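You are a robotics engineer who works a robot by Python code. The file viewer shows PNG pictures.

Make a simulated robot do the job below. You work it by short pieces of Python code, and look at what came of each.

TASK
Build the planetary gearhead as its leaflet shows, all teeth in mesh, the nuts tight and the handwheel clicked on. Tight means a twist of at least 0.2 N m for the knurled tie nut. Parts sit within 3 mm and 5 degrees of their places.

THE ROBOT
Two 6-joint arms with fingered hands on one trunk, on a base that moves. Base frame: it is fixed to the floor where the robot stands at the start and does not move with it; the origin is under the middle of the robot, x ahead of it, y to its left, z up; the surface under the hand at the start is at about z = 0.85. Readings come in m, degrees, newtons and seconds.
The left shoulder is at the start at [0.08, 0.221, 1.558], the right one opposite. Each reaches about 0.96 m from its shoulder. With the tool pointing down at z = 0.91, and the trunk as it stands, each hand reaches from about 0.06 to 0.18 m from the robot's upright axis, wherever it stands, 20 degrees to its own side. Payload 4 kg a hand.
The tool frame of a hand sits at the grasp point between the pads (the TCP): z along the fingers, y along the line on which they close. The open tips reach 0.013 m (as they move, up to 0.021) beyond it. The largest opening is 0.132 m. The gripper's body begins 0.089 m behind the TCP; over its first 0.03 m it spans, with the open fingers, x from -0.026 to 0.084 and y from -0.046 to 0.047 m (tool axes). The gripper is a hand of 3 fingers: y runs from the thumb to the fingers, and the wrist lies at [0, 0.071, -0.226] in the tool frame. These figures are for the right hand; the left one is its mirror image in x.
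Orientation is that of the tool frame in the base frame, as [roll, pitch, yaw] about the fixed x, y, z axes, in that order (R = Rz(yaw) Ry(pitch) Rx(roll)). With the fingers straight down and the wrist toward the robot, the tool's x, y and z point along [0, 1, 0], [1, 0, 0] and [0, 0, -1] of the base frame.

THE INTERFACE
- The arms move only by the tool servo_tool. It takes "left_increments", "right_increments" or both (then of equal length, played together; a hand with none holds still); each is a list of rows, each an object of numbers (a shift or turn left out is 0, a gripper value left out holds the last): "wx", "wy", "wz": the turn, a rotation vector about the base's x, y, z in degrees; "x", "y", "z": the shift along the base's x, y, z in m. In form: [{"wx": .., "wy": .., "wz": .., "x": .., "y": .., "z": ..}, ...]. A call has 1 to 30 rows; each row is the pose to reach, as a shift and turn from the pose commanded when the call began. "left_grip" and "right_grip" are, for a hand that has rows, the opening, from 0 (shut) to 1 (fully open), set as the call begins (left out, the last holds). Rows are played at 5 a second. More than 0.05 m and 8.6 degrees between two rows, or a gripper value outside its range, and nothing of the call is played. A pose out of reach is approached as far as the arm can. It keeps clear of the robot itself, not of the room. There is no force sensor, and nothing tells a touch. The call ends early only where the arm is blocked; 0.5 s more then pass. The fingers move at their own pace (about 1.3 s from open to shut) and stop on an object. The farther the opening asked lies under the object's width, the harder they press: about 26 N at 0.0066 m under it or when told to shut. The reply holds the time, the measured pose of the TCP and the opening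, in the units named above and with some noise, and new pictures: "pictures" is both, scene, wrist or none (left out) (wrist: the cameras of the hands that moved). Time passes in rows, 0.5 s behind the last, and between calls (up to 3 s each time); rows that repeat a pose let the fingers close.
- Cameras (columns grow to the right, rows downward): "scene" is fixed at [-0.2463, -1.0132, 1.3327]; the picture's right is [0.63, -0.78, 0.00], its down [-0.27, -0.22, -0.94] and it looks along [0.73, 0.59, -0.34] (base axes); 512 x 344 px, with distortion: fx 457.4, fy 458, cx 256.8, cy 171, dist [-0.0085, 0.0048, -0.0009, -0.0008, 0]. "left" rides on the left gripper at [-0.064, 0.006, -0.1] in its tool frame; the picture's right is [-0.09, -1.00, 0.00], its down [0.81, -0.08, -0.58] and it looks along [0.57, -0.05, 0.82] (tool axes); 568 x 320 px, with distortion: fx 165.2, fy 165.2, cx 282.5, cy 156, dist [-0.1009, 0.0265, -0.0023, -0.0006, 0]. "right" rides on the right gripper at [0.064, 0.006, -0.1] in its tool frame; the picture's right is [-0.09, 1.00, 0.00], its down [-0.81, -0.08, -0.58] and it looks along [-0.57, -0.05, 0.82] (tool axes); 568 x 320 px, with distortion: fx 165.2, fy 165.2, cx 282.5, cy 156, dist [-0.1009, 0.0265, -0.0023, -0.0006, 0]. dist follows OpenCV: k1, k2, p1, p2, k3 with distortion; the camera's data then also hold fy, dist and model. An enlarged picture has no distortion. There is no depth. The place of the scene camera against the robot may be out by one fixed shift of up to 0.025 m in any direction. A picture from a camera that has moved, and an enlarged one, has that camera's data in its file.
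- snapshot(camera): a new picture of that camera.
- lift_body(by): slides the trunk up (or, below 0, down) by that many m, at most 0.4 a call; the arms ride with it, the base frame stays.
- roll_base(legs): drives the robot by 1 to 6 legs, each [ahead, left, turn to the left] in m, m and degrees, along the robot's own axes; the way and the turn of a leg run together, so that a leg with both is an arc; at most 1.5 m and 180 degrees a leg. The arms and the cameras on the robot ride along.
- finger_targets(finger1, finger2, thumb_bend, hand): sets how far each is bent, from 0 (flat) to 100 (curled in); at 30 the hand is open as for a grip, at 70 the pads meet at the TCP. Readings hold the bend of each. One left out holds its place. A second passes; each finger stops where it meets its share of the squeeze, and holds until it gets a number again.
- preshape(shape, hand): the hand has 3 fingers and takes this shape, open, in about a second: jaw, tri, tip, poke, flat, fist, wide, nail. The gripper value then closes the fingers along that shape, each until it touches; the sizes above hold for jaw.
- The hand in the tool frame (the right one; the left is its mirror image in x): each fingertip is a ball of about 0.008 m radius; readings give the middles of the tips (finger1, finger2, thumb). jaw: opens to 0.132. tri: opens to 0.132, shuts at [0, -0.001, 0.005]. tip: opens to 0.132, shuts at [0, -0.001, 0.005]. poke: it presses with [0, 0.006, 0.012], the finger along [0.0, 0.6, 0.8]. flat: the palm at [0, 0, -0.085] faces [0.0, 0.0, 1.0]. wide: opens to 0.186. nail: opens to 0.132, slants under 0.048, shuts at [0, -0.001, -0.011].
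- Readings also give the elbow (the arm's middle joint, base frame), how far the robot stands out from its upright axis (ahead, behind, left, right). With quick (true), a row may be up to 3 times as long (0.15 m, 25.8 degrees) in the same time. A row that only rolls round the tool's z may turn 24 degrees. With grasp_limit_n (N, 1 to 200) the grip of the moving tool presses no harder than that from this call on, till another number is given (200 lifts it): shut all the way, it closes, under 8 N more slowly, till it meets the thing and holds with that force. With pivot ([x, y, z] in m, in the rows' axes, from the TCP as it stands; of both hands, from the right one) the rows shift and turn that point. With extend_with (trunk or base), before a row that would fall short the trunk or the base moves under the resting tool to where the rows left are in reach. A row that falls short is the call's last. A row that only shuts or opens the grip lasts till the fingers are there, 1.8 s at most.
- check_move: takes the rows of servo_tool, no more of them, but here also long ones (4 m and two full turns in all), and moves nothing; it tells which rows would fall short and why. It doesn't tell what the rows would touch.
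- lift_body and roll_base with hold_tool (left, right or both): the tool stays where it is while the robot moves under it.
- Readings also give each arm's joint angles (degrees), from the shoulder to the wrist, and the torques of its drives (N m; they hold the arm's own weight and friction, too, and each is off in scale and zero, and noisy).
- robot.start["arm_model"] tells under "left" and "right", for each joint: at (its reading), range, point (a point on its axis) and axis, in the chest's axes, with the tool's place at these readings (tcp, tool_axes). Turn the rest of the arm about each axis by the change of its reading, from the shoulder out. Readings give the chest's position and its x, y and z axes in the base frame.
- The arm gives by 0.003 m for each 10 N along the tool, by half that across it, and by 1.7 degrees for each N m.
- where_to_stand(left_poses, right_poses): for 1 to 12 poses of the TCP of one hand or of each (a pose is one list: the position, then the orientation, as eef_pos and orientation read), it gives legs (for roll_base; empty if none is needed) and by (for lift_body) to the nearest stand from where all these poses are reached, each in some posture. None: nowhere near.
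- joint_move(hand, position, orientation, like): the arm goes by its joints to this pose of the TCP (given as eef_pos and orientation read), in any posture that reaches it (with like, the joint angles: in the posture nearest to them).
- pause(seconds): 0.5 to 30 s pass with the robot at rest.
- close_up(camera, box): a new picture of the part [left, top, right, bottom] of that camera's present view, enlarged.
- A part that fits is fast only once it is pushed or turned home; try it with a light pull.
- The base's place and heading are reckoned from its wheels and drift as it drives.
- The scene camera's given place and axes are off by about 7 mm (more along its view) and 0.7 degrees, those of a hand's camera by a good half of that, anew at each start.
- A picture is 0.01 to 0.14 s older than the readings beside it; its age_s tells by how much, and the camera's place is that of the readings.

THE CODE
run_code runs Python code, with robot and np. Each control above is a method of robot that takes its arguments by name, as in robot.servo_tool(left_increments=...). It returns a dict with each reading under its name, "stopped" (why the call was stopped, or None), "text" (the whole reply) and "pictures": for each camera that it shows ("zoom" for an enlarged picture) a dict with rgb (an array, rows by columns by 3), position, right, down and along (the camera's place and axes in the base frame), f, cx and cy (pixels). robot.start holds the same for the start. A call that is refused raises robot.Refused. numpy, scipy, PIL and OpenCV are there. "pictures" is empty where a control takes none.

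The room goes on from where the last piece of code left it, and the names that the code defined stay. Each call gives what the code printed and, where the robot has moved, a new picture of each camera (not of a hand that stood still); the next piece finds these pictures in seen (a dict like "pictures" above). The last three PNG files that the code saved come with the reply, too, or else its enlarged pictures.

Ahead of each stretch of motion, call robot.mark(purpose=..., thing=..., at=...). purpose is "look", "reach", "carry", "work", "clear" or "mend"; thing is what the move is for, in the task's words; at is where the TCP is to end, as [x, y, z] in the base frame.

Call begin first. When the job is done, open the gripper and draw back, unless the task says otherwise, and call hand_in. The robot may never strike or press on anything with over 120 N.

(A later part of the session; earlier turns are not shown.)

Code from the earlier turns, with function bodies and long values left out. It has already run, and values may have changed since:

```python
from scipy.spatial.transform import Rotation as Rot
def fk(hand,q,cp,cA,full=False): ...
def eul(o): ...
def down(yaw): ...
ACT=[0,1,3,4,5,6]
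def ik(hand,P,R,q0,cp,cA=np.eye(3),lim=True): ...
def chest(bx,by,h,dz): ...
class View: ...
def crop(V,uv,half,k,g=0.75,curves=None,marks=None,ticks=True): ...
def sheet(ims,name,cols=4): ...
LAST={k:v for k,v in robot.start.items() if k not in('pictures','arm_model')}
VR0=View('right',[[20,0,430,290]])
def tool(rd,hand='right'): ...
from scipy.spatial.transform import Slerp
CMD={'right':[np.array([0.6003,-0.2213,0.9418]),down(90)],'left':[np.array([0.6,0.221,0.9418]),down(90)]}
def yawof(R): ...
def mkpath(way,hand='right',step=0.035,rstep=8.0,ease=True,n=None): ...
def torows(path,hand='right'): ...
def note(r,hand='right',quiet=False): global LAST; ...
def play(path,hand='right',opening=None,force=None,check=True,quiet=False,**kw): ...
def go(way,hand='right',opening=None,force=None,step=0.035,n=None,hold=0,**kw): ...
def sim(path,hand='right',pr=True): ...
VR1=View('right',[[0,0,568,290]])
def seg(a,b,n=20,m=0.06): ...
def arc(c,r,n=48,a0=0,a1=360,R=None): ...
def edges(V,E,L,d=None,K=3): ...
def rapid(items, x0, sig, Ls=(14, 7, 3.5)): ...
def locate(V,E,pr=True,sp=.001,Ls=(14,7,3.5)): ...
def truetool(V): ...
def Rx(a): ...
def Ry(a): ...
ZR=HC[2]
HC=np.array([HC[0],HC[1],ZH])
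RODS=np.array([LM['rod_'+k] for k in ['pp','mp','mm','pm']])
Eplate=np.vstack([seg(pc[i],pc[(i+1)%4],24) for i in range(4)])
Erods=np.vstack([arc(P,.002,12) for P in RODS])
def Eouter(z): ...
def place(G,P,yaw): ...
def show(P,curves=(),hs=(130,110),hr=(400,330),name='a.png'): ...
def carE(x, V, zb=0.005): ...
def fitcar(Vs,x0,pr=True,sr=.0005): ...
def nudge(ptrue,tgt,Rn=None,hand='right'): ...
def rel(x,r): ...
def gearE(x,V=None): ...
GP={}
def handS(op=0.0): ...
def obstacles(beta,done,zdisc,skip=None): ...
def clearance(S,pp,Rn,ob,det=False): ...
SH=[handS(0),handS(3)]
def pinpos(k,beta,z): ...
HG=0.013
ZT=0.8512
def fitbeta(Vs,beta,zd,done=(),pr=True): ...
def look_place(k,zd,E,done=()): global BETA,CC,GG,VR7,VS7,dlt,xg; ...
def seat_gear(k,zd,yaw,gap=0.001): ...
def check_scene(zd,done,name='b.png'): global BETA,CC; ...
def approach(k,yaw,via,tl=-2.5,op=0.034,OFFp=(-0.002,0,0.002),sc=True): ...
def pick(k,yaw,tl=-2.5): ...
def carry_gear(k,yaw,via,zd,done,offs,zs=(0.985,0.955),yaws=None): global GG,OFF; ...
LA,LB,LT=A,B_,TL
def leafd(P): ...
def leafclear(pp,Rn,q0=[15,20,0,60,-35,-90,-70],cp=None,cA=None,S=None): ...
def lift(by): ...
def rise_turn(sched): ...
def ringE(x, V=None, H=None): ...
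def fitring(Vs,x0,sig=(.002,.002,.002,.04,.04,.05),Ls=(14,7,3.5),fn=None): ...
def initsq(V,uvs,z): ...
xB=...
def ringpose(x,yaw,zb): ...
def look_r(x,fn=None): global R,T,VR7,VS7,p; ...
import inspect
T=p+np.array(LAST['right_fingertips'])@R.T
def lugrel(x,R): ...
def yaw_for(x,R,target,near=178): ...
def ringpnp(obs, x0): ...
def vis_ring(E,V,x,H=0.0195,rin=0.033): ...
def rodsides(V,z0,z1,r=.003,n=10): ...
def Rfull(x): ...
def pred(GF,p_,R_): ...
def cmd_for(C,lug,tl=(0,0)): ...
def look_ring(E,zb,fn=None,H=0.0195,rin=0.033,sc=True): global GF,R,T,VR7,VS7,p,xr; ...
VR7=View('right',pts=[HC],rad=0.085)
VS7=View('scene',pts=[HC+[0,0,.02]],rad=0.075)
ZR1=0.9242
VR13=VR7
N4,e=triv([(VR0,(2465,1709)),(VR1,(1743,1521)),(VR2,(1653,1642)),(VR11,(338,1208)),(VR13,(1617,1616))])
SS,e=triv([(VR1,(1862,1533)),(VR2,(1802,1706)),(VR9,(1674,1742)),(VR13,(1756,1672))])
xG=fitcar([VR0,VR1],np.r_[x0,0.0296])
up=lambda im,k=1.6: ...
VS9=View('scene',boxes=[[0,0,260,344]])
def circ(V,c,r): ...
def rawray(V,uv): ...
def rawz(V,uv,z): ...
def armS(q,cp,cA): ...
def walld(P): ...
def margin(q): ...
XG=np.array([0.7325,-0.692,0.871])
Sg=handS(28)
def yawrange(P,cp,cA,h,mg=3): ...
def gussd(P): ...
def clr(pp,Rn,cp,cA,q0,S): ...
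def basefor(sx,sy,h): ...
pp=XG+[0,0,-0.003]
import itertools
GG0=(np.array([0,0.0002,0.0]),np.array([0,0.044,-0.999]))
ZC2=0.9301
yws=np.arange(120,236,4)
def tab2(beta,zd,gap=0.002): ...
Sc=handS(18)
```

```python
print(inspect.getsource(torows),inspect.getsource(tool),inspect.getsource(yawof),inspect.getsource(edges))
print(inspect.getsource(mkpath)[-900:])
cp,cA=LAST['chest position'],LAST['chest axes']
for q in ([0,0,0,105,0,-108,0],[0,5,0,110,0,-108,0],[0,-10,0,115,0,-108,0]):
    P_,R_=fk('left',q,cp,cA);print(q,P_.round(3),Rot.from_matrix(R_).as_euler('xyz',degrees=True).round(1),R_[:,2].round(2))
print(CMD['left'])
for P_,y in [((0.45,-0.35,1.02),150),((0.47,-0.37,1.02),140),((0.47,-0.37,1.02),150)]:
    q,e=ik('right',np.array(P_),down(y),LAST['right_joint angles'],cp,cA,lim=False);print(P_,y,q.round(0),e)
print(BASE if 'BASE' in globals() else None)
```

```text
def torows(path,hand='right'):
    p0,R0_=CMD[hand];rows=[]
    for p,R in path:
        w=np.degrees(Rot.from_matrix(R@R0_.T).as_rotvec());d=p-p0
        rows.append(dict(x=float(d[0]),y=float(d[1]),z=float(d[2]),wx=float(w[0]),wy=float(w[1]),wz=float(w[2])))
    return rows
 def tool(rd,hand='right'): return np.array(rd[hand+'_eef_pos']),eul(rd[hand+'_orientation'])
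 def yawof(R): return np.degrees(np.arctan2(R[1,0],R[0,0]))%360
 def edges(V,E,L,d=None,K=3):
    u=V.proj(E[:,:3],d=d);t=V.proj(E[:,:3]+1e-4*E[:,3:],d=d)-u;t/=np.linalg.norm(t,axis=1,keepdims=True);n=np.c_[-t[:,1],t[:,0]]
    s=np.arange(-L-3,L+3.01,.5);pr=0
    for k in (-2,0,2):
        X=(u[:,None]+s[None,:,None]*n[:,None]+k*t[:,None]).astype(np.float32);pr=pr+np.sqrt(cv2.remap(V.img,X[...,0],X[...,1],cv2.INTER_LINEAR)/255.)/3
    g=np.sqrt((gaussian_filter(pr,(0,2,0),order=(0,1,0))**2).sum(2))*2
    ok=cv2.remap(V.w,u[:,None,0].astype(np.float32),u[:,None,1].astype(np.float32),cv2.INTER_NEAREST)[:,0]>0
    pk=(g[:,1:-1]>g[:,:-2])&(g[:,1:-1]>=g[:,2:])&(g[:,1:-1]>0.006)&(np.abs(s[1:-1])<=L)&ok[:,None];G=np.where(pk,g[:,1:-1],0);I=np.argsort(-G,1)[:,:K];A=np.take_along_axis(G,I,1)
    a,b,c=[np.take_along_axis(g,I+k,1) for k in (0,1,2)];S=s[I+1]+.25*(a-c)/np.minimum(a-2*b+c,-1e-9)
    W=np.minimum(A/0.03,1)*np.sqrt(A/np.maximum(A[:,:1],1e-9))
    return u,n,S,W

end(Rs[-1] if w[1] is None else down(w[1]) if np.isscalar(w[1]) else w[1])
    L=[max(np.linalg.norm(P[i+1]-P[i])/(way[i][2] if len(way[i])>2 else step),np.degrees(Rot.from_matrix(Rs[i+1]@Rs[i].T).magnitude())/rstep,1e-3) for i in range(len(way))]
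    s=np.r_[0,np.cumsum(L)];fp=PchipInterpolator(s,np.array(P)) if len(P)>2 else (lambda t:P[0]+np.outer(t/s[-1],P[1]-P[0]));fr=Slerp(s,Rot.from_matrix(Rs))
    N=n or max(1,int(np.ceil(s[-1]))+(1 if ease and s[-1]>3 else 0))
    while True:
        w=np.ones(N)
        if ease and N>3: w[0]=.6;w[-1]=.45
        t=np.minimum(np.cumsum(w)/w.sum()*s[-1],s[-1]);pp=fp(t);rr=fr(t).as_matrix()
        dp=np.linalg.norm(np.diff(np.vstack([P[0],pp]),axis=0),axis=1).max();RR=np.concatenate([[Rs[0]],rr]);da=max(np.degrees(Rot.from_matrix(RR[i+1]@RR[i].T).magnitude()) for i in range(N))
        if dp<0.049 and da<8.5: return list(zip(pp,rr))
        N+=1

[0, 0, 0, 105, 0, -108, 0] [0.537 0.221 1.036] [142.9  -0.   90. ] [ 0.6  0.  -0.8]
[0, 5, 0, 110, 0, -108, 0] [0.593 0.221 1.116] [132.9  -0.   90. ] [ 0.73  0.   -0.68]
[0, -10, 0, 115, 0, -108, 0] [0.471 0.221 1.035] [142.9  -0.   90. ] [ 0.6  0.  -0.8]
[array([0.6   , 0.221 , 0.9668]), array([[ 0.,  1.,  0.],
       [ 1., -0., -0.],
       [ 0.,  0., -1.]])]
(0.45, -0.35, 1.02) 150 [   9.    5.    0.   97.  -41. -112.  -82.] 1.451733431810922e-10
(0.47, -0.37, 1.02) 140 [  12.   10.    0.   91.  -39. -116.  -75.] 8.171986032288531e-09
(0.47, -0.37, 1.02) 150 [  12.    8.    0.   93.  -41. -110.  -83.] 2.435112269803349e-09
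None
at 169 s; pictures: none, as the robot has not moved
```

```python
def Rz(a): return Rot.from_euler('z',a,degrees=True).as_matrix()
ODO=[np.eye(3),np.zeros(3)]
def fixr(r,O=None):
    A,t=O or ODO;r=dict(r)
    for h in ('left','right'):
        r[h+'_eef_pos']=(A@r[h+'_eef_pos']+t);r[h+'_orientation']=Rot.from_matrix(A@eul(r[h+'_orientation'])).as_euler('xyz',degrees=True);r[h+'_elbow']=A@r[h+'_elbow']+t
    r['chest position']=A@r['chest position']+t;r['chest axes']=np.array(r['chest axes'])@A.T;return r
if 'note0' not in globals(): note0=note;torows0=torows
def note(r,hand='right',quiet=False): note0(fixr(r),hand,quiet)
def torows(path,hand='right'):
    p0,R0_=CMD[hand];rows=[];A=ODO[0].T
    for p_,R_ in path:
        w=A@np.degrees(Rot.from_matrix(R_@R0_.T).as_rotvec());d=A@(p_-p0)
        rows.append(dict(x=float(d[0]),y=float(d[1]),z=float(d[2]),wx=float(w[0]),wy=float(w[1]),wz=float(w[2])))
    return rows
if not hasattr(View,'init0'): View.init0=View.__init__
def vinit(s,cam,boxes=None,pts=None,mag=6,rad=None):
    View.init0(s,cam,mag=mag)
    if cam!='scene': s.R0=ODO[0]@s.R0;s.t0=ODO[0]@s.t0+ODO[1]
    for b in boxes or []: s.add(b)
    if pts is not None: s.addpts(pts,rad or 0.03)
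View.__init__=vinit
def reodo(A,t):
    # the world is A x + t of what I have taken it for
    global LAST
    ODO[0],ODO[1]=A@ODO[0],A@ODO[1]+t;LAST=fixr(LAST,(A,t))
    for h in CMD: CMD[h]=[A@CMD[h][0]+t,A@CMD[h][1]]
def basepose(rd=None):
    rd=rd or LAST;a=np.array(rd['chest axes']);h=np.degrees(np.arctan2(a[0,1]-a[1,0],a[0,0]+a[1,1]));return np.r_[(np.array(rd['chest position'])-Rz(h)@[0.0056,0.0005,0])[:2],h]
def legfor(b0,b1):
    th=b1[2]-b0[2];d=(Rz(-b0[2]-th/2)@np.r_[np.array(b1[:2])-b0[:2],0])[:2];k=1 if abs(th)<1e-3 else np.radians(th/2)/np.sin(np.radians(th/2));return [float(d[0]*k),float(d[1]*k),float(th)]
def drive(*bs,**kw):
    b0=basepose();legs=[];b=b0
    for b1 in bs: legs.append(legfor(b,np.array(b1,float)));b=np.array(b1,float)
    r=robot.roll_base(legs=legs,**kw);b1=basepose(fixr(r));A=Rz(b1[2]-b0[2]);t=np.r_[b1[:2],0]-A@np.r_[b0[:2],0]
    for h in CMD:
        if kw.get('hold_tool') not in (h,'both'): CMD[h]=[A@CMD[h][0]+t,A@CMD[h][1]]
    note(r);print('legs',np.round(legs,3),'base',b1.round(4),r['robot x, y, heading'],r['stands out'],r['stopped']);return r
PL,RL=fk('left',[0,-8,0,132,0,-108,0],cp,cA);print(PL,RL[:,2])
pl=mkpath([(PL,RL)],'left',step=0.04);c,Rc=CMD['right']
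pr_=mkpath([(c+[0.004,-0.002,0.015],Rc,.012),((0.465,-0.365,1.02),152)],n=len(pl));print(len(pl),len(pr_));sim(pr_);sim(pl,'left')
a=dict(left_increments=torows(pl,'left'),right_increments=torows(pr_));print(robot.check_move(**a)['text'][:500]);print(basepose(),legfor(basepose(),np.array([0.08,-0.322,35])))
```

```text
[0.517  0.2208 1.1804] [ 0.8296  0.0001 -0.5583]
9 9
n 9 min [   5.  -14.   95.  -41. -110.  -92.    0.] max [ 11.    7.1 112.8 -40.2 -94.2 -85.    0. ]
n 9 min [   0.   -8.   53.   -0. -125.   -0.    0.] max [   0.    32.   132.4    0.  -108.8   -0.     0. ]
left hand would fall short: row 1, 2, 3, 4, 5, 6, 7, 8, 9 (row 1: joint 5 at its end (1 is at the shoulder); short by 0.017 m and 4.0 degrees; another posture of the arm reaches the last pose; with extend_with the robot looks for a place from which the rows are in reach)
left fingertips at the last pose, as now bent (base frame): [[0.561, 0.209, 1.241], [0.561, 0.233, 1.241], [0.477, 0.221, 1.118]]
right fingertips at the last pose, as now bent (base frame): [[0.482, -0.304, 1.017], [0.503, -0.3
[-0.0011 -0.0005  0.    ] [-0.01963432710587605, -0.33621037047584995, 35.0]
at 169 s; pictures: scene
```

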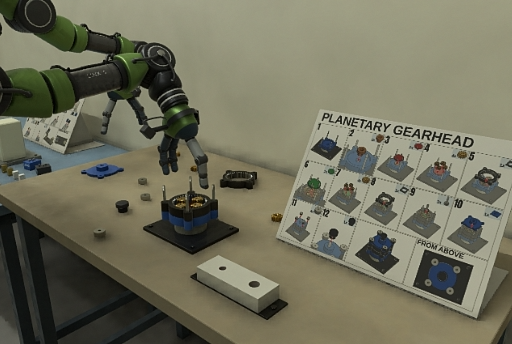

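```python
q0=np.array(LAST['left_joint angles']);q1=np.array([0,-8,0,132,0,-105,0.]);P0_,R0_=fk('left',q0,cp,cA)
ss=np.cumsum([.6]+[1]*8+[.45]);ss/=ss[-1];pl=[]
for s in ss:
    q=q0+(q1-q0)*s;q[5]=q0[5]+(q1[5]-q0[5])*s**.6;P_,R_=fk('left',q,cp,cA);pl.append((CMD['left'][0]+P_-P0_,R_@R0_.T@CMD['left'][1]))
print(np.array([x[0] for x in pl]).round(3))
pr_=mkpath([(c+[0.004,-0.002,0.015],Rc,.012),((0.465,-0.365,1.02),152)],n=len(pl))
a=dict(left_increments=torows(pl,'left'),right_increments=torows(pr_));ck=robot.check_move(**a)['text'];print(ck[:300])
assert 'fall short' not in ck and min(x[0][2] for x in pl)>0.94
robot.mark(purpose='reach',thing='green planet carrier',at=[0.7325,-0.692,0.868])
r=robot.servo_tool(**a,right_grip=0.078/0.132);CMD['left']=list(pl[-1]);CMD['right']=list(pr_[-1]);note(r,'left');note(r);print(r['stands out'])
```

```text
[[0.612 0.221 0.965]
 [0.623 0.221 0.97 ]
 [0.627 0.221 0.982]
 [0.625 0.221 1.   ]
 [0.619 0.221 1.023]
 [0.607 0.221 1.052]
 [0.59  0.221 1.085]
 [0.569 0.221 1.123]
 [0.543 0.221 1.166]
 [0.529 0.221 1.186]]
every row is in reach
left fingertips at the last pose, as now bent (base frame): [[0.57, 0.209, 1.249], [0.57, 0.233, 1.249], [0.492, 0.221, 1.122]]
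right fingertips at the last pose, as now bent (base frame): [[0.482, -0.304, 1.017], [0.503, -0.315, 1.016], [0.433, -0.42, 1.018]]
t172.2 pos [0.5276 0.2204 1.187 ] yaw 90.1 err mm [-1.7 -0.6  0.6] deg [-0.   0.2  0.1] open 0.1319 q [   0.   -8.  132.    0. -105.    0.] tq [ 0.5  5.8  7.3 -0.   0.3 -0.2] chest 1.5827 
t172.2 pos [ 0.4626 -0.3646  1.0227] yaw 152.2 err mm [-2.4  0.4  2.7] deg [-0.   0.1  0.2] open 0.0777 q [  11.    6.   96.  -41. -110.  -85.] tq [ 0.3  9.4  9.1 -0.4 -0.5 -0. ] chest 1.5827 
[0.581, 0.29, 0.292, 0.436]
at 172 s; pictures: scene, right, left
```

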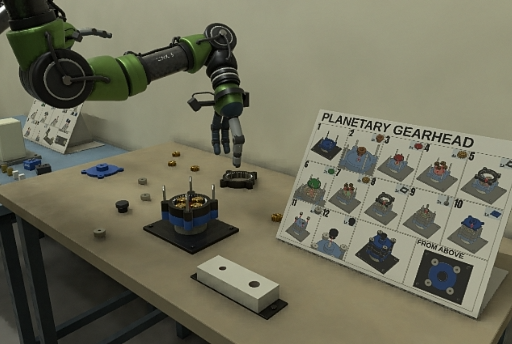

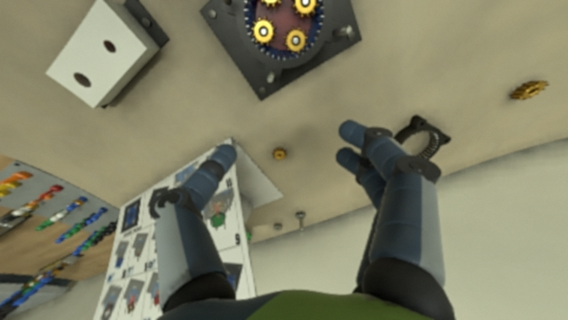

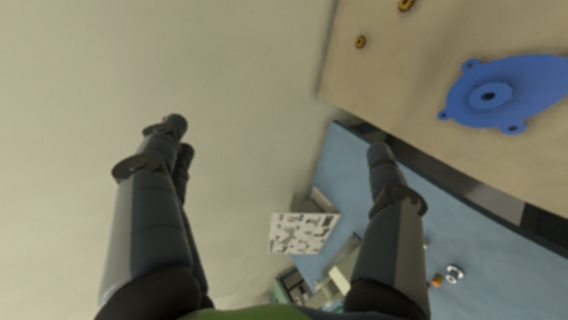

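```python
VL1=View('left',boxes=[[250,0,480,200]])
VR14=View('right',pts=[HC,[0.7,-0.55,0.87],[0.6,-0.49,0.9]],rad=0.13);p,R=locate(VR14,np.vstack([Eplate,Erods,Eouter(ZR1)]))
uv=VL1.proj(np.array([0.84,0.28,ZT]))[0];print(uv)
ls=[seg([x,0.2,0],[x+0.032*0.6,0.8,0],40)[:,:3] for x in (0.84,0.88)]
sheet([crop(VL1,uv+[150,100],(400,400),1.1,g=0.5,curves=ls),crop(VR14,VR14.proj(np.array([0.68,-0.5,0.9]))[0],(400,400),1.1,g=0.6,curves=[seg(LA,LT,30)[:,:3],seg(LA,LB,30)[:,:3]])],'a.png')
```

```text
locate inl 0.56 d [-0.03  0.09 -0.05] [-0.32  0.54  0.02] true [ 0.463  -0.3644  1.0218] yaw 152.01 true-cmd [-1.97  0.61  1.78]
[2187.7772  720.2917]
at 172 s; pictures: a.png
```

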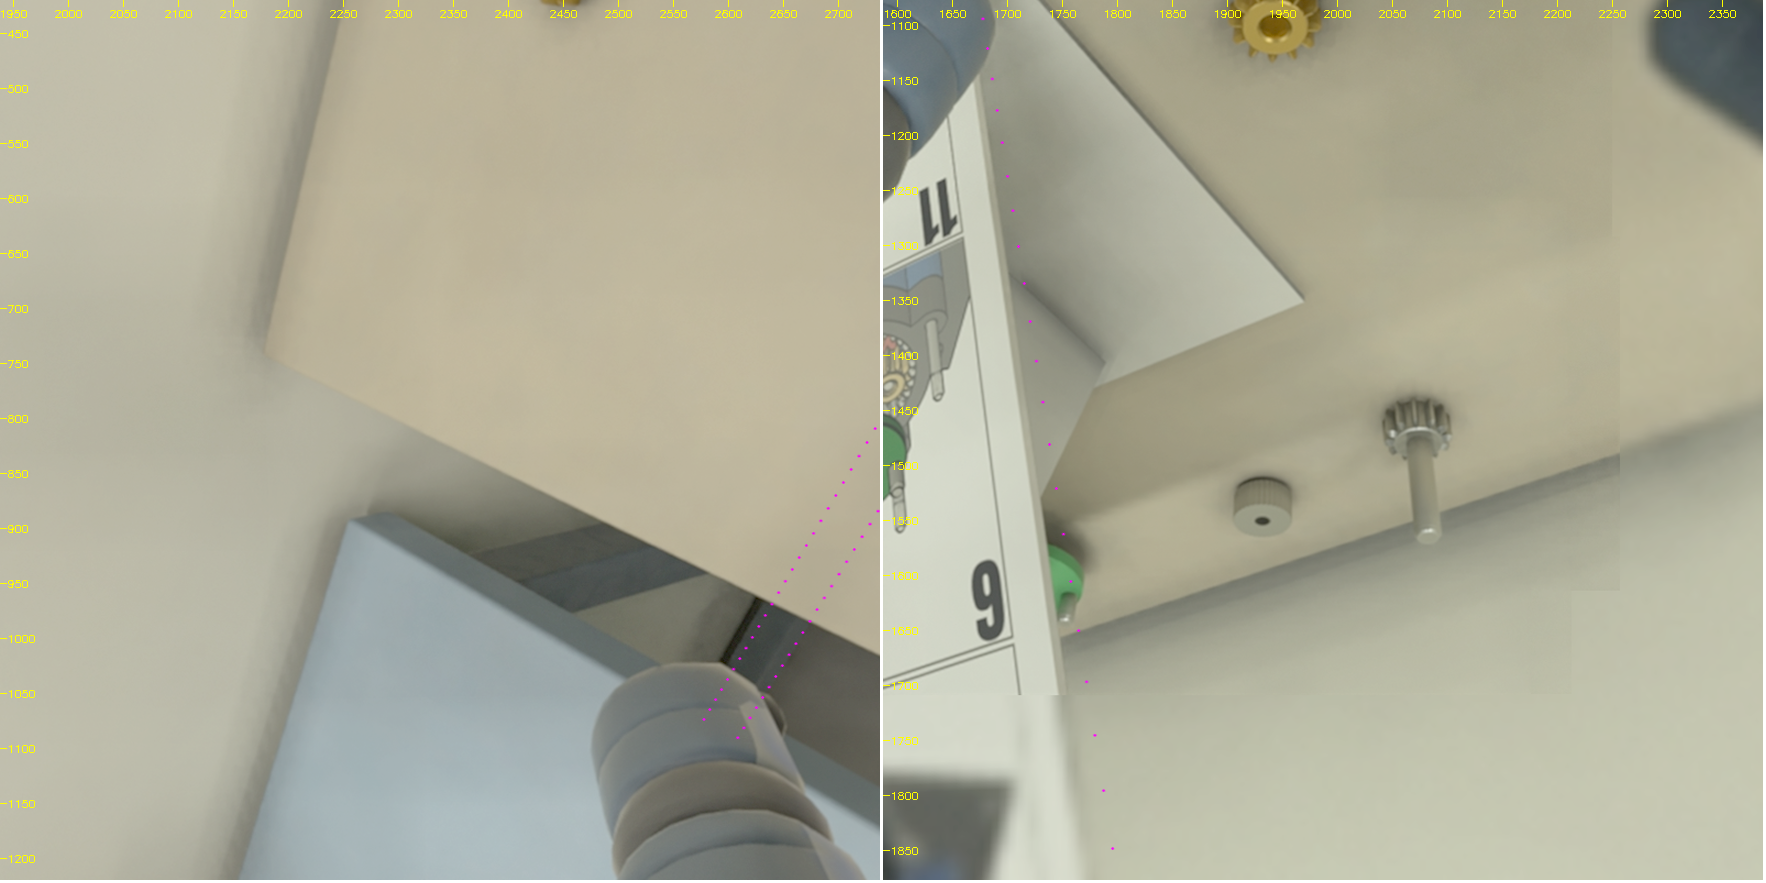

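```python
def walld(P): P=np.atleast_2d(P);return 0.82+0.032*(P[:,1]+0.69)-P[:,0]
Rn=down(147);pp=XG+[0,0,-0.003];wr=pp+Rn@[0,.0706,-.2256];Dh=np.sqrt(0.7155**2-(1.584-wr[2])**2);sx=0.28;sy=wr[1]+np.sqrt(Dh**2-(wr[0]-sx)**2)
b=basefor(sx,sy,35);cp,cA=chest(*b,35,0.025);print(b,clr(pp,Rn,cp,cA,[55,35,0,25,-40,-70,-70],Sg))
S1=np.r_[b,35]
# the ride
Sa=np.vstack([armS(LAST['right_joint angles'],LAST['chest position'],LAST['chest axes']),np.c_[p+Sg[:,:3]@R.T,Sg[:,3]]]);lg=legfor(basepose(),S1);m=[]
for s in np.linspace(0.05,1,12):
    th=lg[2]*s;d=Rz(th/2)@np.r_[lg[:2],0]*s*np.sin(np.radians(th/2))/np.radians(th/2);Q=Sa[:,:3]@Rz(th).T+d;m.append((leafd(Q)-Sa[:,3]).min())
print(np.round(m,3),d);assert min(m)>0.03
r=drive(S1)
```

```text
[ 0.0872 -0.3238] (array([ 54.695 ,  34.2295,   0.    ,  25.8704, -40.423 , -75.4466, -60.7243]), np.float64(2.2148277914916694e-11), np.float64(0.025508529809681803), np.float64(0.012874076476897568))
[0.121 0.104 0.088 0.075 0.064 0.053 0.045 0.043 0.05  0.062 0.077 0.094] [ 0.0904 -0.3238  0.    ]
t175.4 pos [ 0.6782 -0.3482  1.0232] yaw 187.9 err mm [-3.   0.8  3.2] deg [-0.   0.1  0.2] open 0.0777 q [  11.    6.   96.  -41. -110.  -85.] tq [ 0.2  8.2  9.2 -0.4 -0.5 -0.2] chest 1.5829 
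legs [[-0.011 -0.341 34.994]] base [ 0.0879 -0.326  35.7182] [0.0913, -0.3239, 35.7] [0.581, 0.29, 0.293, 0.436] None
at 175 s; pictures: scene, right, left
```

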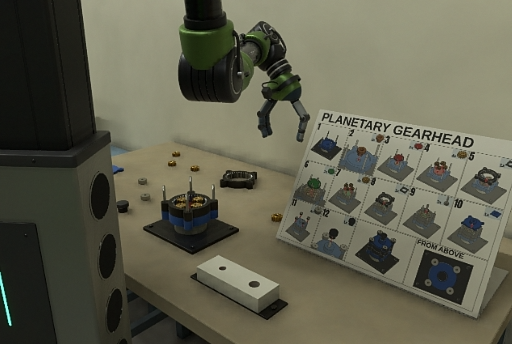

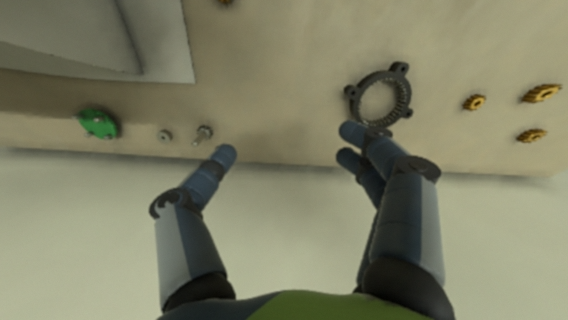

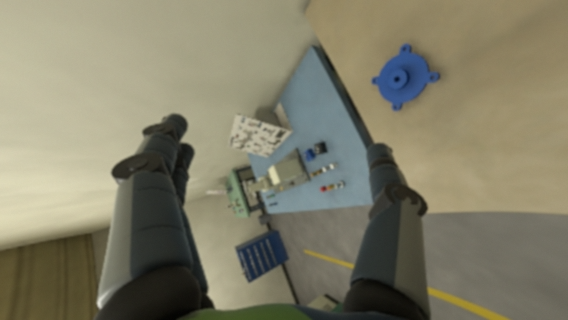

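```python
PC=np.array([0.6632,-0.4968,0.8533]);GU=np.array([0.6508,-0.5804,0.8541])
VR15=View('right',pts=[xB[:3],XG,[0.72,-0.54,0.87],GP['g5'] if 'g5' in GP else GP[5]],rad=0.075);print(GP)
def locodo(V,E,Ls=(60,30,14,7,3.5),sp=0.01,apply=True):
    # planar drift of the odometry from one hand picture
    t0=V.pose()[1]
    x,fr,sd=rapid([(V,lambda x:(E,x))],np.zeros(6),[np.radians(.1),np.radians(.1),np.radians(1),sp,sp,.001],Ls);print('odo inl %.2f'%fr,np.degrees(x[:3]).round(2),(x[3:]*1e3).round(1),'sd',np.degrees(sd[2]).round(2),(sd[3:]*1e3).round(2))
    if apply:
        A=Rz(np.degrees(x[2]));t=t0+np.r_[x[3:5],0]-A@t0;reodo(A,t);V.R0=A@V.R0;V.t0=A@V.t0+t;V.d=np.r_[x[:2],0,0,0,x[5]]
    else: V.d=x
    return x
Eleaf=np.vstack([seg(PC,PC+[-.12,0.0038,0],20),seg(PC,PC+[-.003,-.1,0],20)])
EN4=np.vstack([arc(N4,.012,24),arc(N4,.0028,12)])
Eg=lambda k:gearE(np.r_[GP[k],0,0])
ks=list(GP)
EL=np.vstack([ringE(xB),Eleaf,EN4]+[Eg(k) for k in ks if GP[k][1]>-0.05 and GP[k][0]>0.6])
x=locodo(VR15,EL,apply=False)
sheet([crop(VR15,VR15.proj(np.array([0.72,-0.6,0.86]))[0],(560,330),.8,curves=[EL[:,:3],carE(xG,VR15)[:,:3],SS[None]]),crop(VR15,VR15.proj(xB[:3])[0]+[330,0],(560,330),.8,curves=[EL[:,:3]])],'a.png')
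```

```text
{'g1': array([ 0.4887, -0.1349,  0.8641]), 'g2': array([0.5744, 0.0136, 0.864 ]), 'g3': array([0.6584, 0.0674, 0.8641]), 'g4': array([0.7335, 0.1325, 0.8642]), 'g5': array([ 0.6729, -0.024 ,  0.8641]), 'g6': array([ 0.5514, -0.4339,  0.8641]), 'g7': array([ 0.3392, -0.6651,  0.8644]), 'g8': array([ 0.3942, -0.7219,  0.8642])}
odo inl 0.63 [-0.02 -0.04 -0.71] [ 0.3 -4.2 -0.1] sd 0.01 [0.32 0.14 0.16]
at 175 s; pictures: a.png
```

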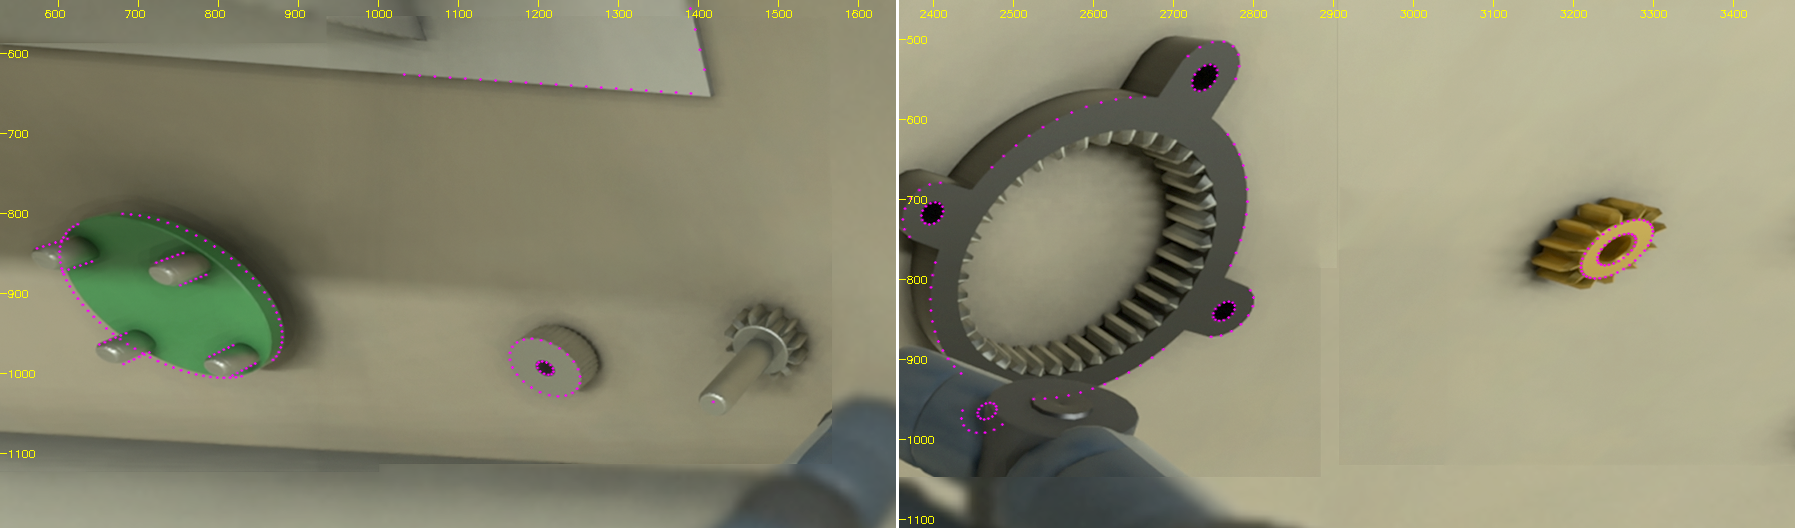

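```python
VR15.d=np.zeros(6);x=locodo(VR15,EL);p,R=truetool(VR15);print(basepose(),p,(p-CMD['right'][0])*1e3)
xG=fitcar([VR15,VR0],np.r_[xG[:3],0,0,xG[5:]]);x1=fitcar([VR15],np.r_[xG[:2],0.8705,0,0,xG[5:]])
XG=xG[:3].copy()
OFF=np.array([-0.002,0.001,0.002])
def pathclr(pth,S,off=None,pr=True):
    off=OFF if off is None else off;q=np.array(LAST['right_joint angles']);out=[];prev=CMD['right']
    for P_,R_ in pth:
        for t in (.5,1):
            Rm=Slerp([0,1],Rot.from_matrix([prev[1],R_]))(t).as_matrix();q,e,cl,cw=clr(prev[0]*(1-t)+P_*t+off,Rm,LAST['chest position'],LAST['chest axes'],q,S)
        out.append(np.r_[P_*1e3,yawof(R_),cl*1e3,cw*1e3,q[ACT],e]);prev=(P_,R_)
    out=np.array(out)
    if pr: print(np.array2string(out.round(0).astype(int),max_line_width=200))
    return out
Rn=down(147);pp=XG+[0,0,0.022]-OFF
W=[((0.712,-0.44,1.01),178),((0.727,-0.58,0.99),162),(pp+[0,0.008,0.045],148,.03),(pp+[0,0,0.012],Rn,.015),(pp,Rn,.007)]
pth=mkpath(W);o=pathclr(pth,Sg);print(clr(XG+[0,0,-.004],Rn,LAST['chest position'],LAST['chest axes'],[55,35,0,25,-40,-70,-70],Sg))
print(robot.check_move(right_increments=torows(pth+[(XG+[0,0,-.004]-OFF,Rn)]))['text'][:300])
```

```text
odo inl 0.63 [-0.02 -0.04 -0.71] [ 0.3 -4.2 -0.1] sd 0.01 [0.32 0.14 0.16]
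[ 0.0887 -0.3237 35.0085] [ 0.6788 -0.3539  1.0215] [-2.8086  0.1749  1.5378]
carrier [ 0.7318 -0.6913  0.8713] tilt [-0.9 -0.4] pins 38.1 r 29.35 inl 0.85
carrier [ 0.7319 -0.6918  0.8708] tilt [-0.8 -0.4] pins 38.2 r 29.41 inl 0.89
[[ 690 -373 1018  185   87  101   14    8   93  -41 -109  -85    0]
 [ 703 -404 1014  182   68   88   18    8   92  -41 -108  -85    0]
 [ 711 -437 1010  178   45   79   23    9   90  -41 -106  -86    0]
 [ 717 -470 1006  175   19   70   27   10   89  -40 -105  -86    0]
 [ 721 -505 1002  171    2   60   32   10   87  -40 -104  -86    0]
 [ 724 -539  998  167    6   51   36   12   85  -40 -103  -85    0]
 [ 726 -571  992  163   13   43   40   13   82  -40 -101  -85    0]
 [ 729 -602  984  160   20   35   44   15   78  -40 -100  -83    0]
 [ 731 -634  971  156   31   27   48   17   73  -40  -97  -82    0]
 [ 733 -663  956  153   40   21   51   20   66  -39  -94  -79    0]
 [ 734 -681  941  149   41   15   53   23   60  -39  -92  -76    0]
 [ 734 -688  926  148   35   14   54   24   55  -39  -90  -73    0]
 [ 734 -691  911  147   30   14   55   26   49  -39  -87  -71    0]
 [ 734 -692  900  147   26   14   55   27   45  -39  -85  -69    0]
 [ 734 -692  893  147   24   14   55   28   43  -39  -84  -67    0]
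 [ 734 -692  891  147   23   14   55   28   42  -39  -83  -67    0]]
(array([ 54.6069,  33.3843,   0.    ,  27.6498, -40.1625, -76.155 , -61.2873]), np.float64(3.3867012181908716e-11), np.float64(0.022390216274668605), np.float64(0.013545274322044921))
every row is in reach
right fingertips at the last pose, as now bent (base frame): [[0.75, -0.641, 0.863], [0.77, -0.655, 0.863], [0.71, -0.728, 0.864]]
at 175 s; pictures: scene
```

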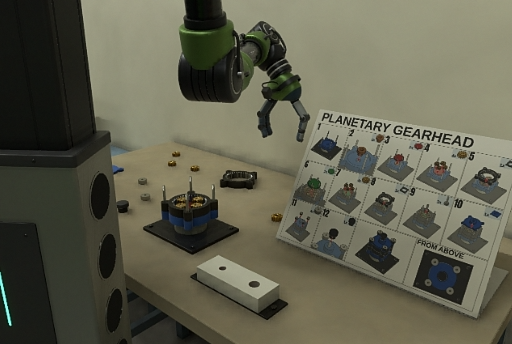

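```python
W=[((0.728,-0.43,0.988),178),((0.742,-0.52,0.966),168),((0.738,-0.61,0.955),157),(pp+[0,0.006,0.04],148,.03),(pp+[0,0,0.012],Rn,.015),(pp,Rn,.007)]
pth=mkpath(W);o=pathclr(pth,Sg);assert o[:,4].min()>20 and o[:,5].min()>12
play(pth)
def carE2(x,V): return carE(x,V)
def look_car(x0):
    global VR7,VS7,p,R,T
    VR7=View('right',pts=[x0[:3],N4],rad=0.05);p,R=locate(VR7,np.vstack([carE(x0,VR7),EN4]),Ls=(24,14,7,3.5),sp=.0015);T=p+np.array(LAST['right_fingertips'])@R.T
    print('in tool',(R.T@(x0[:3]-p)*1e3).round(1),LAST['right_fingertips'])
xG=np.r_[0.7319,-0.6917,0.8708,0,0,np.radians(38.2),0.0295];XG=xG[:3].copy()
look_car(xG)
VS7=View('scene',boxes=[[280,40,420,160]])
sheet([crop(VS7,(2100,600),(420,350),.85,g=.6),crop(VR7,VR7.proj(XG)[0],(700,500),.6,curves=[carE(xG,VR7)[:,:3],EN4[:,:3]])],'a.png')
```

```text
[[ 694 -369 1012  185   91   97   13    8   92  -40 -108  -84    0]
 [ 713 -395 1001  182   80   78   18   10   87  -40 -106  -83    0]
 [ 726 -423  990  179   62   65   21   12   84  -40 -104  -82    0]
 [ 734 -453  981  175   45   54   25   13   81  -40 -102  -81    0]
 [ 739 -485  973  172   34   43   30   14   78  -39 -100  -81    0]
 [ 742 -518  966  168   35   35   34   15   76  -39  -99  -80    0]
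 [ 741 -551  962  164   39   30   38   15   74  -39  -98  -80    0]
 [ 739 -584  959  160   42   26   42   17   72  -39  -97  -79    0]
 [ 738 -616  954  156   40   23   46   18   69  -39  -96  -78    0]
 [ 736 -650  947  153   40   19   50   20   65  -39  -94  -77    0]
 [ 734 -678  938  150   39   16   53   22   59  -39  -91  -76    0]
 [ 734 -688  927  148   35   14   54   24   55  -39  -90  -73    0]
 [ 734 -692  911  147   30   14   55   26   49  -39  -87  -71    0]
 [ 734 -692  900  147   26   14   55   27   45  -39  -85  -69    0]
 [ 734 -692  893  147   24   14   55   28   43  -39  -84  -67    0]
 [ 734 -692  891  147   23   14   55   28   42  -39  -83  -67    0]]
t179.0 pos [ 0.7317 -0.6953  0.8933] yaw 147.2 err mm [-2.2 -3.   2. ] deg [0.2 0.3 0.2] open 0.0777 q [ 55.  27.  44. -39. -84. -68.] tq [ 0.4 13.   7.7 -0.3 -0.6 -0.1] chest 1.5821 
locate inl 0.76 d [ 0.01 -0.05 -0.04] [1.78 0.49 0.68] true [ 0.7323 -0.693   0.8922] yaw 147.00 true-cmd [-1.53 -0.77  0.86]
in tool [ 1.   0.9 21.4] [[0.0121, 0.0472, 0.004], [-0.0122, 0.0458, 0.0049], [0.0006, -0.0475, 0.0041]]
at 179 s; pictures: scene, right, a.png
```

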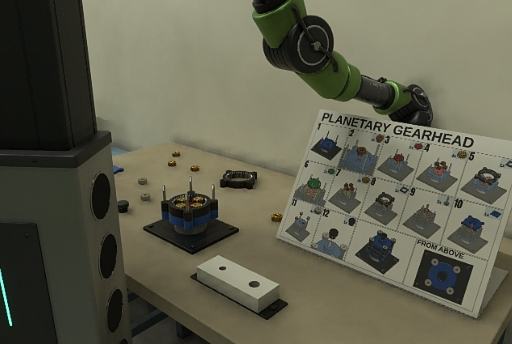

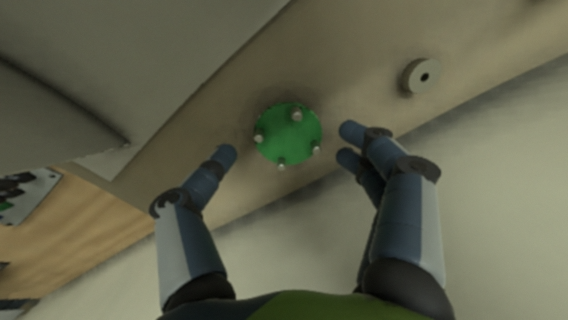

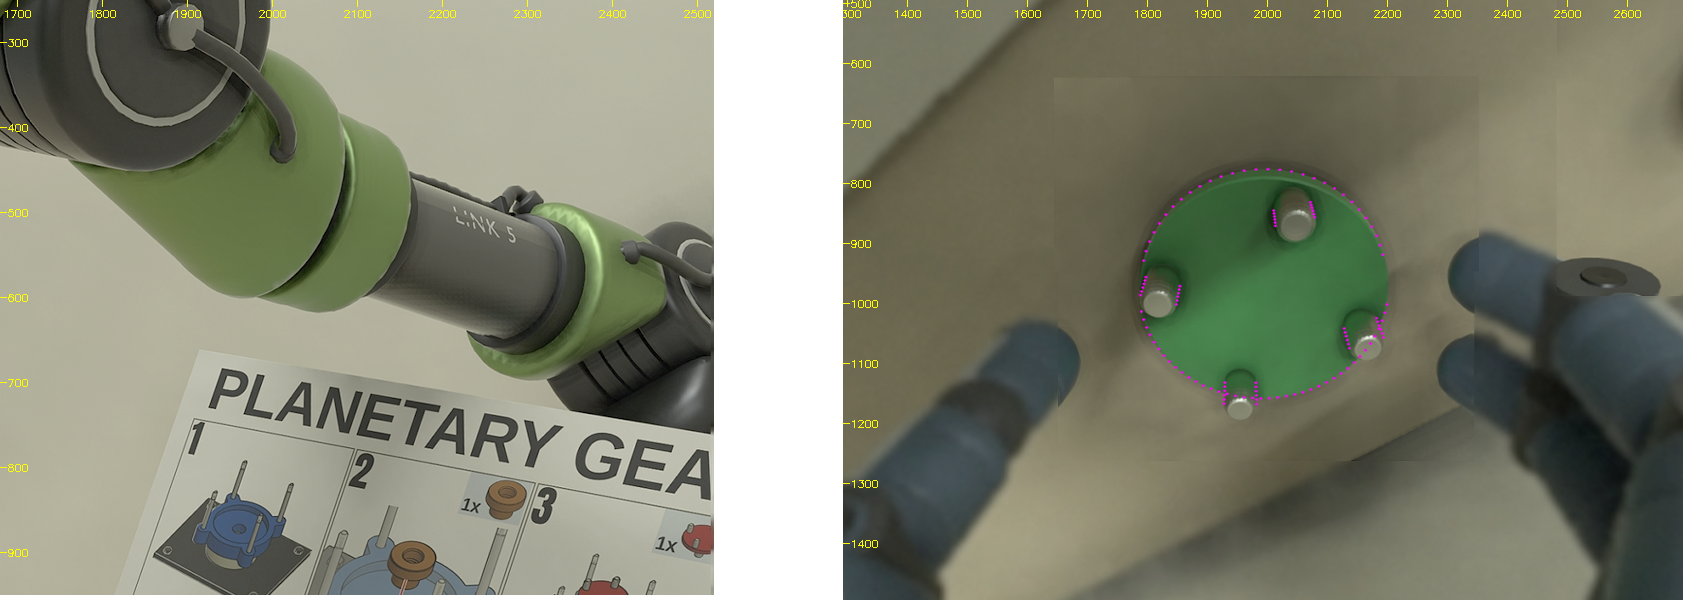

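```python
Rn=down(147);tg=np.r_[XG[:2],0.8663]-Rn@np.array([0,0.0008,0.0052]);w=nudge(p,tg,Rn)
go([(w[0]+[0,0,0.008],Rn),(w[0],Rn,0.004)],step=0.007)
go([(CMD['right'][0],None)],opening=0.0,force=10,n=1);print(LAST['right_fingertips'],LAST['right_bend'])
VR7=View('right',pts=[XG,N4],rad=0.05);p,R=locate(VR7,EN4,sp=.001);T=p+np.array(LAST['right_fingertips'])@R.T
xc=fitcar([VR7],xG,sr=.0001);GC=rel(xc,29.5)
sheet([crop(VR7,VR7.proj(XG)[0],(560,400),.8,curves=[carE(xc,VR7)[:,:3]])],'a.png')
```

```text
t180.5 pos [ 0.7307 -0.6935  0.8728] yaw 147.2 err mm [-2.3 -1.9  2.2] deg [0.2 0.3 0.2] open 0.0777 q [ 55.  30.  36. -40. -79. -65.] tq [ 0.8 13.5  7.5 -0.5 -0.7 -0.2] chest 1.5821 
t182.8 pos [ 0.7305 -0.6938  0.8725] yaw 147.2 err mm [-2.5 -2.2  1.9] deg [0.3 0.3 0.2] open 0.052 q [ 55.  30.  35. -40. -79. -65.] tq [-0.6 13.4  8.1 -0.3 -0.6 -0.2] chest 1.5821 
[[0.0125, 0.0341, 0.0054], [-0.0119, 0.0352, 0.0048], [0.0001, -0.0333, 0.0036]] [54.0, 54.0, 54.0]
locate inl 0.28 d [0.02 0.01 0.02] [-0.33  0.87 -0.11] true [ 0.7312 -0.6926  0.8716] yaw 146.97 true-cmd [-1.82 -1.02  1.01]
carrier [ 0.7319 -0.6921  0.8711] tilt [-0.5  0.1] pins 38.0 r 29.53 inl 0.86
in tool [-0.33  0.86  0.54] [ 0.011  0.009 -1.   ] tips radial/above [(6.2, -4.4), (6.8, -4.1), (4.6, -3.4)]
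at 183 s; pictures: scene, right, a.png
```

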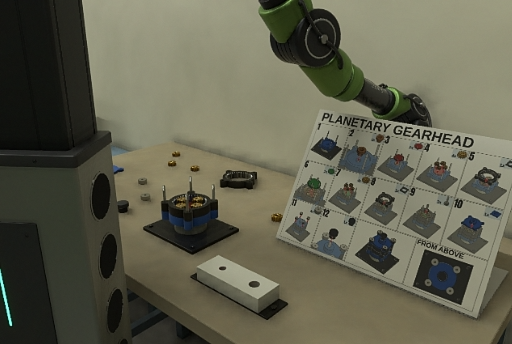

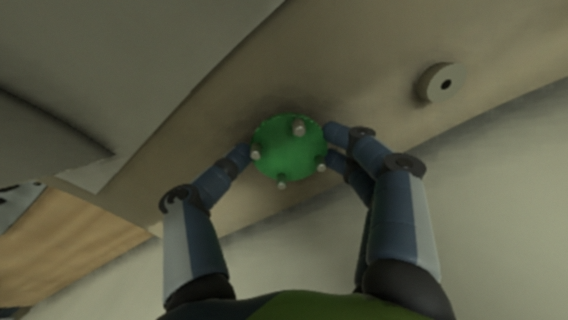

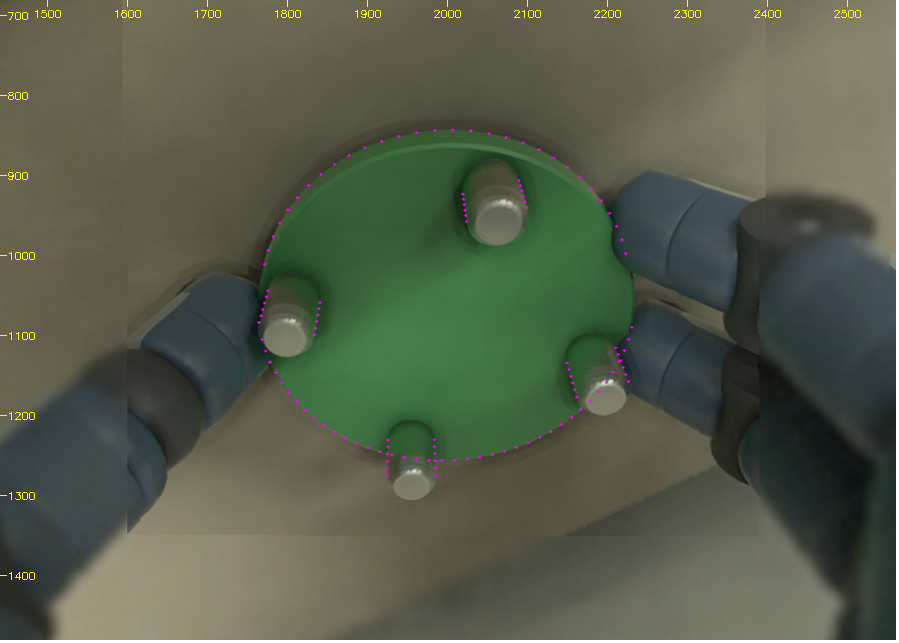

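```python
S2=np.array([0.0,-0.06,35.]);b0=basepose();sh2=np.r_[b0[:2]-S2[:2],0]
for y in (132,180,224):
    way=[(np.array([0.70,-0.42,1.0]),178),(np.r_[HC[:2],0.99]+sh2,185),(np.r_[HC[:2],0.945]+sh2,y)]
    print(y,robot.check_move(right_increments=torows([(np.array(P_),down(y_)) for P_,y_ in way]))['text'][:160])
c,Rc=CMD['right']
W=[(c+[0,0,0.006],Rc,.004),(c+[0,0.002,0.03],Rc,.012),(c+[0,0.012,0.065],Rc,.025),((0.738,-0.61,0.958),157),((0.742,-0.52,0.968),168),((0.725,-0.43,0.985),178),((0.66,-0.39,0.997),186),((0.50,-0.40,1.0),190,.04)]
pth=mkpath(W);o=pathclr(pth,Sc)
```

```text
132 right hand would fall short: row 2, 3 (row 2: the arm would meet the robot's body; short by 0.038 m and 1.0 degrees; another posture of the arm reaches the last
180 right hand would fall short: row 2, 3 (row 2: the arm would meet the robot's body; short by 0.038 m and 1.0 degrees; no clear posture reaches the last pose from
224 right hand would fall short: row 2, 3 (row 2: the arm would meet the robot's body; short by 0.038 m and 1.0 degrees; no clear posture reaches the last pose from
[[ 733 -692  872  147   17   14   54   30   35  -40  -80  -64    0]
 [ 733 -692  877  147   18   14   54   29   38  -39  -81  -65    0]
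 [ 733 -691  886  147   19   14   54   28   42  -39  -83  -67    0]
 [ 733 -690  901  147   23   14   54   26   48  -39  -86  -69    0]
 [ 733 -684  925  147   33   14   54   23   56  -39  -91  -72    0]
 [ 734 -670  942  149   39   16   52   21   62  -39  -94  -75    0]
 [ 736 -634  953  154   41   20   48   19   68  -39  -96  -78    0]
 [ 739 -599  960  158   41   24   44   17   72  -39  -97  -79    0]
 [ 741 -565  963  163   39   28   39   15   74  -39  -98  -80    0]
 [ 742 -531  967  167   36   33   35   14   76  -39  -99  -80    0]
 [ 741 -496  972  170   33   40   31   14   78  -39 -100  -81    0]
 [ 735 -461  978  174   41   52   26   13   81  -40 -102  -81    0]
 [ 726 -431  985  178   56   65   22   11   83  -40 -103  -81    0]
 [ 705 -408  991  181   64   86   18    8   88  -40 -105  -83    0]
 [ 671 -391  996  185   58  119   15    4   95  -40 -106  -84    0]
 [ 637 -390  998  187   51  152   13   -1  101  -40 -107  -84    0]
 [ 601 -391  999  188   36  188   10   -7  106  -40 -108  -83    0]
 [ 562 -393 1000  189   33  227    8  -12  112  -40 -109  -82    0]
 [ 520 -397 1000  190   52  269    4  -19  117  -40 -110  -79    0]
 [ 500 -400 1000  190   63  289    2  -22  119  -39 -110  -77    0]]
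at 183 s; pictures: scene
```

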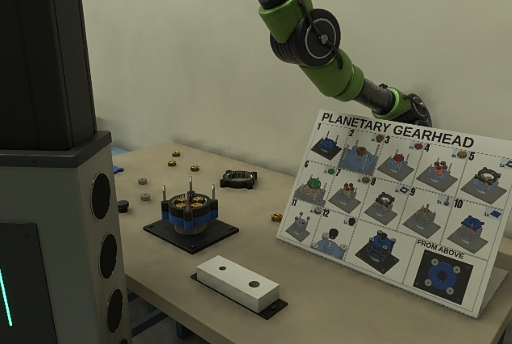

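```python
def emu(st,way,dz=0):
    b0=basepose();A=Rz(b0[2]-st[2]);f=lambda P_,y:(A@(np.array(P_)-np.r_[st[:2],0])+np.r_[b0[:2],-dz],A@down(y))
    rows=[(np.array([0.70,-0.42,1.0]),down(178))]+[f(*w) for w in way]
    t=robot.check_move(right_increments=torows(rows))['text'];return 'ok' if 'fall short' not in t else t[28:110]
for st in [(0,-0.06,20),(0.02,-0.06,20),(0.04,-0.07,20),(0.03,-0.06,15),(0.05,-0.08,10),(0.07,-0.1,10),(-0.03,-0.04,30),(-0.04,-0.03,35),(0,-0.04,25),(0.1,-0.12,0),(-0.05,-0.02,40)]:
    st=np.array(st,float);cp,cA=chest(*st,0.025);shd=cp+cA.T@[0.0744,-0.2208,0]
    need=[]
    for P_ in [GP['g5'],GP['g3'],GP['g4'],xB[:3]]:
        az=np.degrees(np.arctan2(*(P_-shd)[1::-1]));wr=P_+down(min(az+235,270))@[0,.0706,-.2256];Dh=np.linalg.norm((wr-shd)[:2]);need.append(round(wr[2]-.003+np.sqrt(max(0.716**2-Dh**2,0))-1.584,3))
    print(st,shd[:2].round(3),'leg %.3f'%np.hypot(*(st[:2]-[0.23,0.21])),need,[emu(st,[(np.r_[HC[:2],0.995],182),(np.r_[HC[:2],0.945],y)]) for y in (134,224)])
```

```text
[ 0.   -0.06 20.  ] [ 0.151 -0.24 ] leg 0.355 [np.float64(0.007), np.float64(-0.023), np.float64(-0.165), np.float64(0.045)] ['ok', " row 3 (row 3: the arm would meet the robot's body; short by 0.045 m and 39.0 degr"]
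[ 0.02 -0.06 20.  ] [ 0.171 -0.24 ] leg 0.342 [np.float64(0.025), np.float64(-0.005), np.float64(-0.135), np.float64(0.062)] [" row 2, 3 (row 2: the arm would meet the robot's body; short by 0.014 m and 1.0 de", " row 2, 3 (row 2: the arm would meet the robot's body; short by 0.014 m and 1.0 de"]
[ 0.04 -0.07 20.  ] [ 0.191 -0.25 ] leg 0.338 [np.float64(0.038), np.float64(0.007), np.float64(-0.118), np.float64(0.077)] [" row 2, 3 (row 2: the arm would meet the robot's body; short by 0.018 m and 2.0 de", " row 2, 3 (row 2: the arm would meet the robot's body; short by 0.018 m and 2.0 de"]
[ 0.03 -0.06 15.  ] [ 0.165 -0.252] leg 0.336 [np.float64(0.015), np.float64(-0.018), np.float64(-0.157), np.float64(0.056)] ['ok', " row 3 (row 3: the arm would meet the robot's body; short by 0.013 m and 11.0 degr"]
[ 0.05 -0.08 10.  ] [ 0.168 -0.283] leg 0.341 [np.float64(0.004), np.float64(-0.036), np.float64(-0.19), np.float64(0.054)] [' row 3 (row 3: joint 5 at its end (1 is at the shoulder); short by 0.011 m and 12.', 'ok']
[ 0.07 -0.1  10.  ] [ 0.188 -0.303] leg 0.349 [np.float64(0.012), np.float64(-0.033), np.float64(-0.186), np.float64(0.067)] [' row 3 (row 3: joint 5 at its end (1 is at the shoulder); short by 0.016 m and 17.', 'ok']
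[-0.03 -0.04 30.  ] [ 0.15  -0.191] leg 0.361 [np.float64(0.023), np.float64(0.001), np.float64(-0.123), np.float64(0.045)] ['ok', " row 3 (row 3: the arm would meet the robot's body; short by 0.031 m and 26.0 degr"]
[-0.04 -0.03 35.  ] [ 0.153 -0.165] leg 0.361 [np.float64(0.032), np.float64(0.015), np.float64(-0.1), np.float64(0.046)] ['ok', 'ok']
[ 0.   -0.04 25.  ] [ 0.166 -0.206] leg 0.340 [np.float64(0.032), np.float64(0.009), np.float64(-0.113), np.float64(0.059)] ['ok', " row 3 (row 3: the arm would meet the robot's body; short by 0.049 m and 42.0 degr"]
[ 0.1  -0.12  0.  ] [ 0.181 -0.341] leg 0.355 [np.float64(-0.015), np.float64(-0.073), np.float64(-0.26), np.float64(0.054)] [' row 3 (row 3: joint 5 at its end (1 is at the shoulder); short by 0.032 m and 33.', 'ok']
[-0.05 -0.02 40.  ] [ 0.154 -0.137] leg 0.362 [np.float64(0.038), np.float64(0.026), np.float64(-0.082), np.float64(0.045)] ['ok', 'ok']
at 183 s; pictures: scene
```

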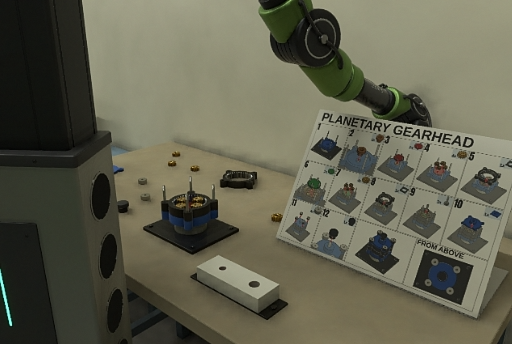

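```python
S2=np.array([-0.055,-0.01,40.])
for d in [(0,0),(0.012,0),(0,-0.012),(0.01,-0.01)]:
    st=S2+np.r_[d,0];print(d,[emu(st,[(np.r_[HC[:2],0.995],182),(np.r_[HC[:2],0.945],y)]) for y in (132,222)])
W=[(c+[0,0,0.006],Rc,.004),(c+[0,0.002,0.03],Rc,.012),(c+[0,0.012,0.065],Rc,.025),((0.738,-0.61,0.958),157),((0.742,-0.52,0.968),168),((0.725,-0.43,0.985),178),((0.66,-0.385,0.997),185),((0.56,-0.37,1.0),188)]
pth=mkpath(W);o=pathclr(pth,Sc,pr=False);print(o[:,4].min(),o[:,5].min())
robot.mark(purpose='carry',thing='green planet carrier',at=[float(HC[0]),float(HC[1]),0.938])
play(pth);print(LAST['right_fingertips'])
def held_car(G,pin,E=None,scene=True):
    global VR7,VS7,p,R,T
    p0,R0=tool(LAST,'right');c=p0+R0@G[0]
    VR7=View('right',pts=[c],rad=0.05)
    if scene: VS7=View('scene',pts=[c-[0,0,.005]],rad=0.05)
    if E is not None: VR7.addpts([HC],0.085);locate(VR7,E)
    p,R=truetool(VR7);T=p+np.array(LAST['right_fingertips'])@R.T
    x=fitcar([VR7],np.r_[p+R@G[0],0,0,np.radians(pin),.0295],sr=.0001);return x,rel(x,29.5)
xc,GC=held_car(GC,38+41)
show(xc[:3],[carE(xc,VR7)],hs=(140,100),hr=(420,300))
```

```text
(0, 0) ['ok', 'ok']
(0.012, 0) ['ok', 'ok']
(0, -0.012) ['ok', 'ok']
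(0.01, -0.01) ['ok', 'ok']
17.160654328208146 14.356744297795467
t188.0 pos [ 0.5575 -0.3712  1.0025] yaw 188.3 err mm [-2.5 -1.2  2.5] deg [0.2 0.3 0.3] open 0.0511 q [   5.  -12.  112.  -40. -112.  -79.] tq [ 0.5  4.  10.1 -0.3 -0.5 -0.3] chest 1.5831 
[[0.012, 0.033, 0.0053], [-0.0121, 0.0344, 0.0049], [-0.0002, -0.0349, 0.0042]]
carrier [ 0.5595 -0.3709  0.9992] tilt [-0.1  0.1] pins 79.3 r 29.49 inl 0.87
in tool [-1.11  0.2   1.88] [ 0.003  0.004 -1.   ] tips radial/above [(5.8, -3.2), (6.4, -2.9), (5.6, -2.5)]
at 188 s; pictures: scene, right, a.png
```

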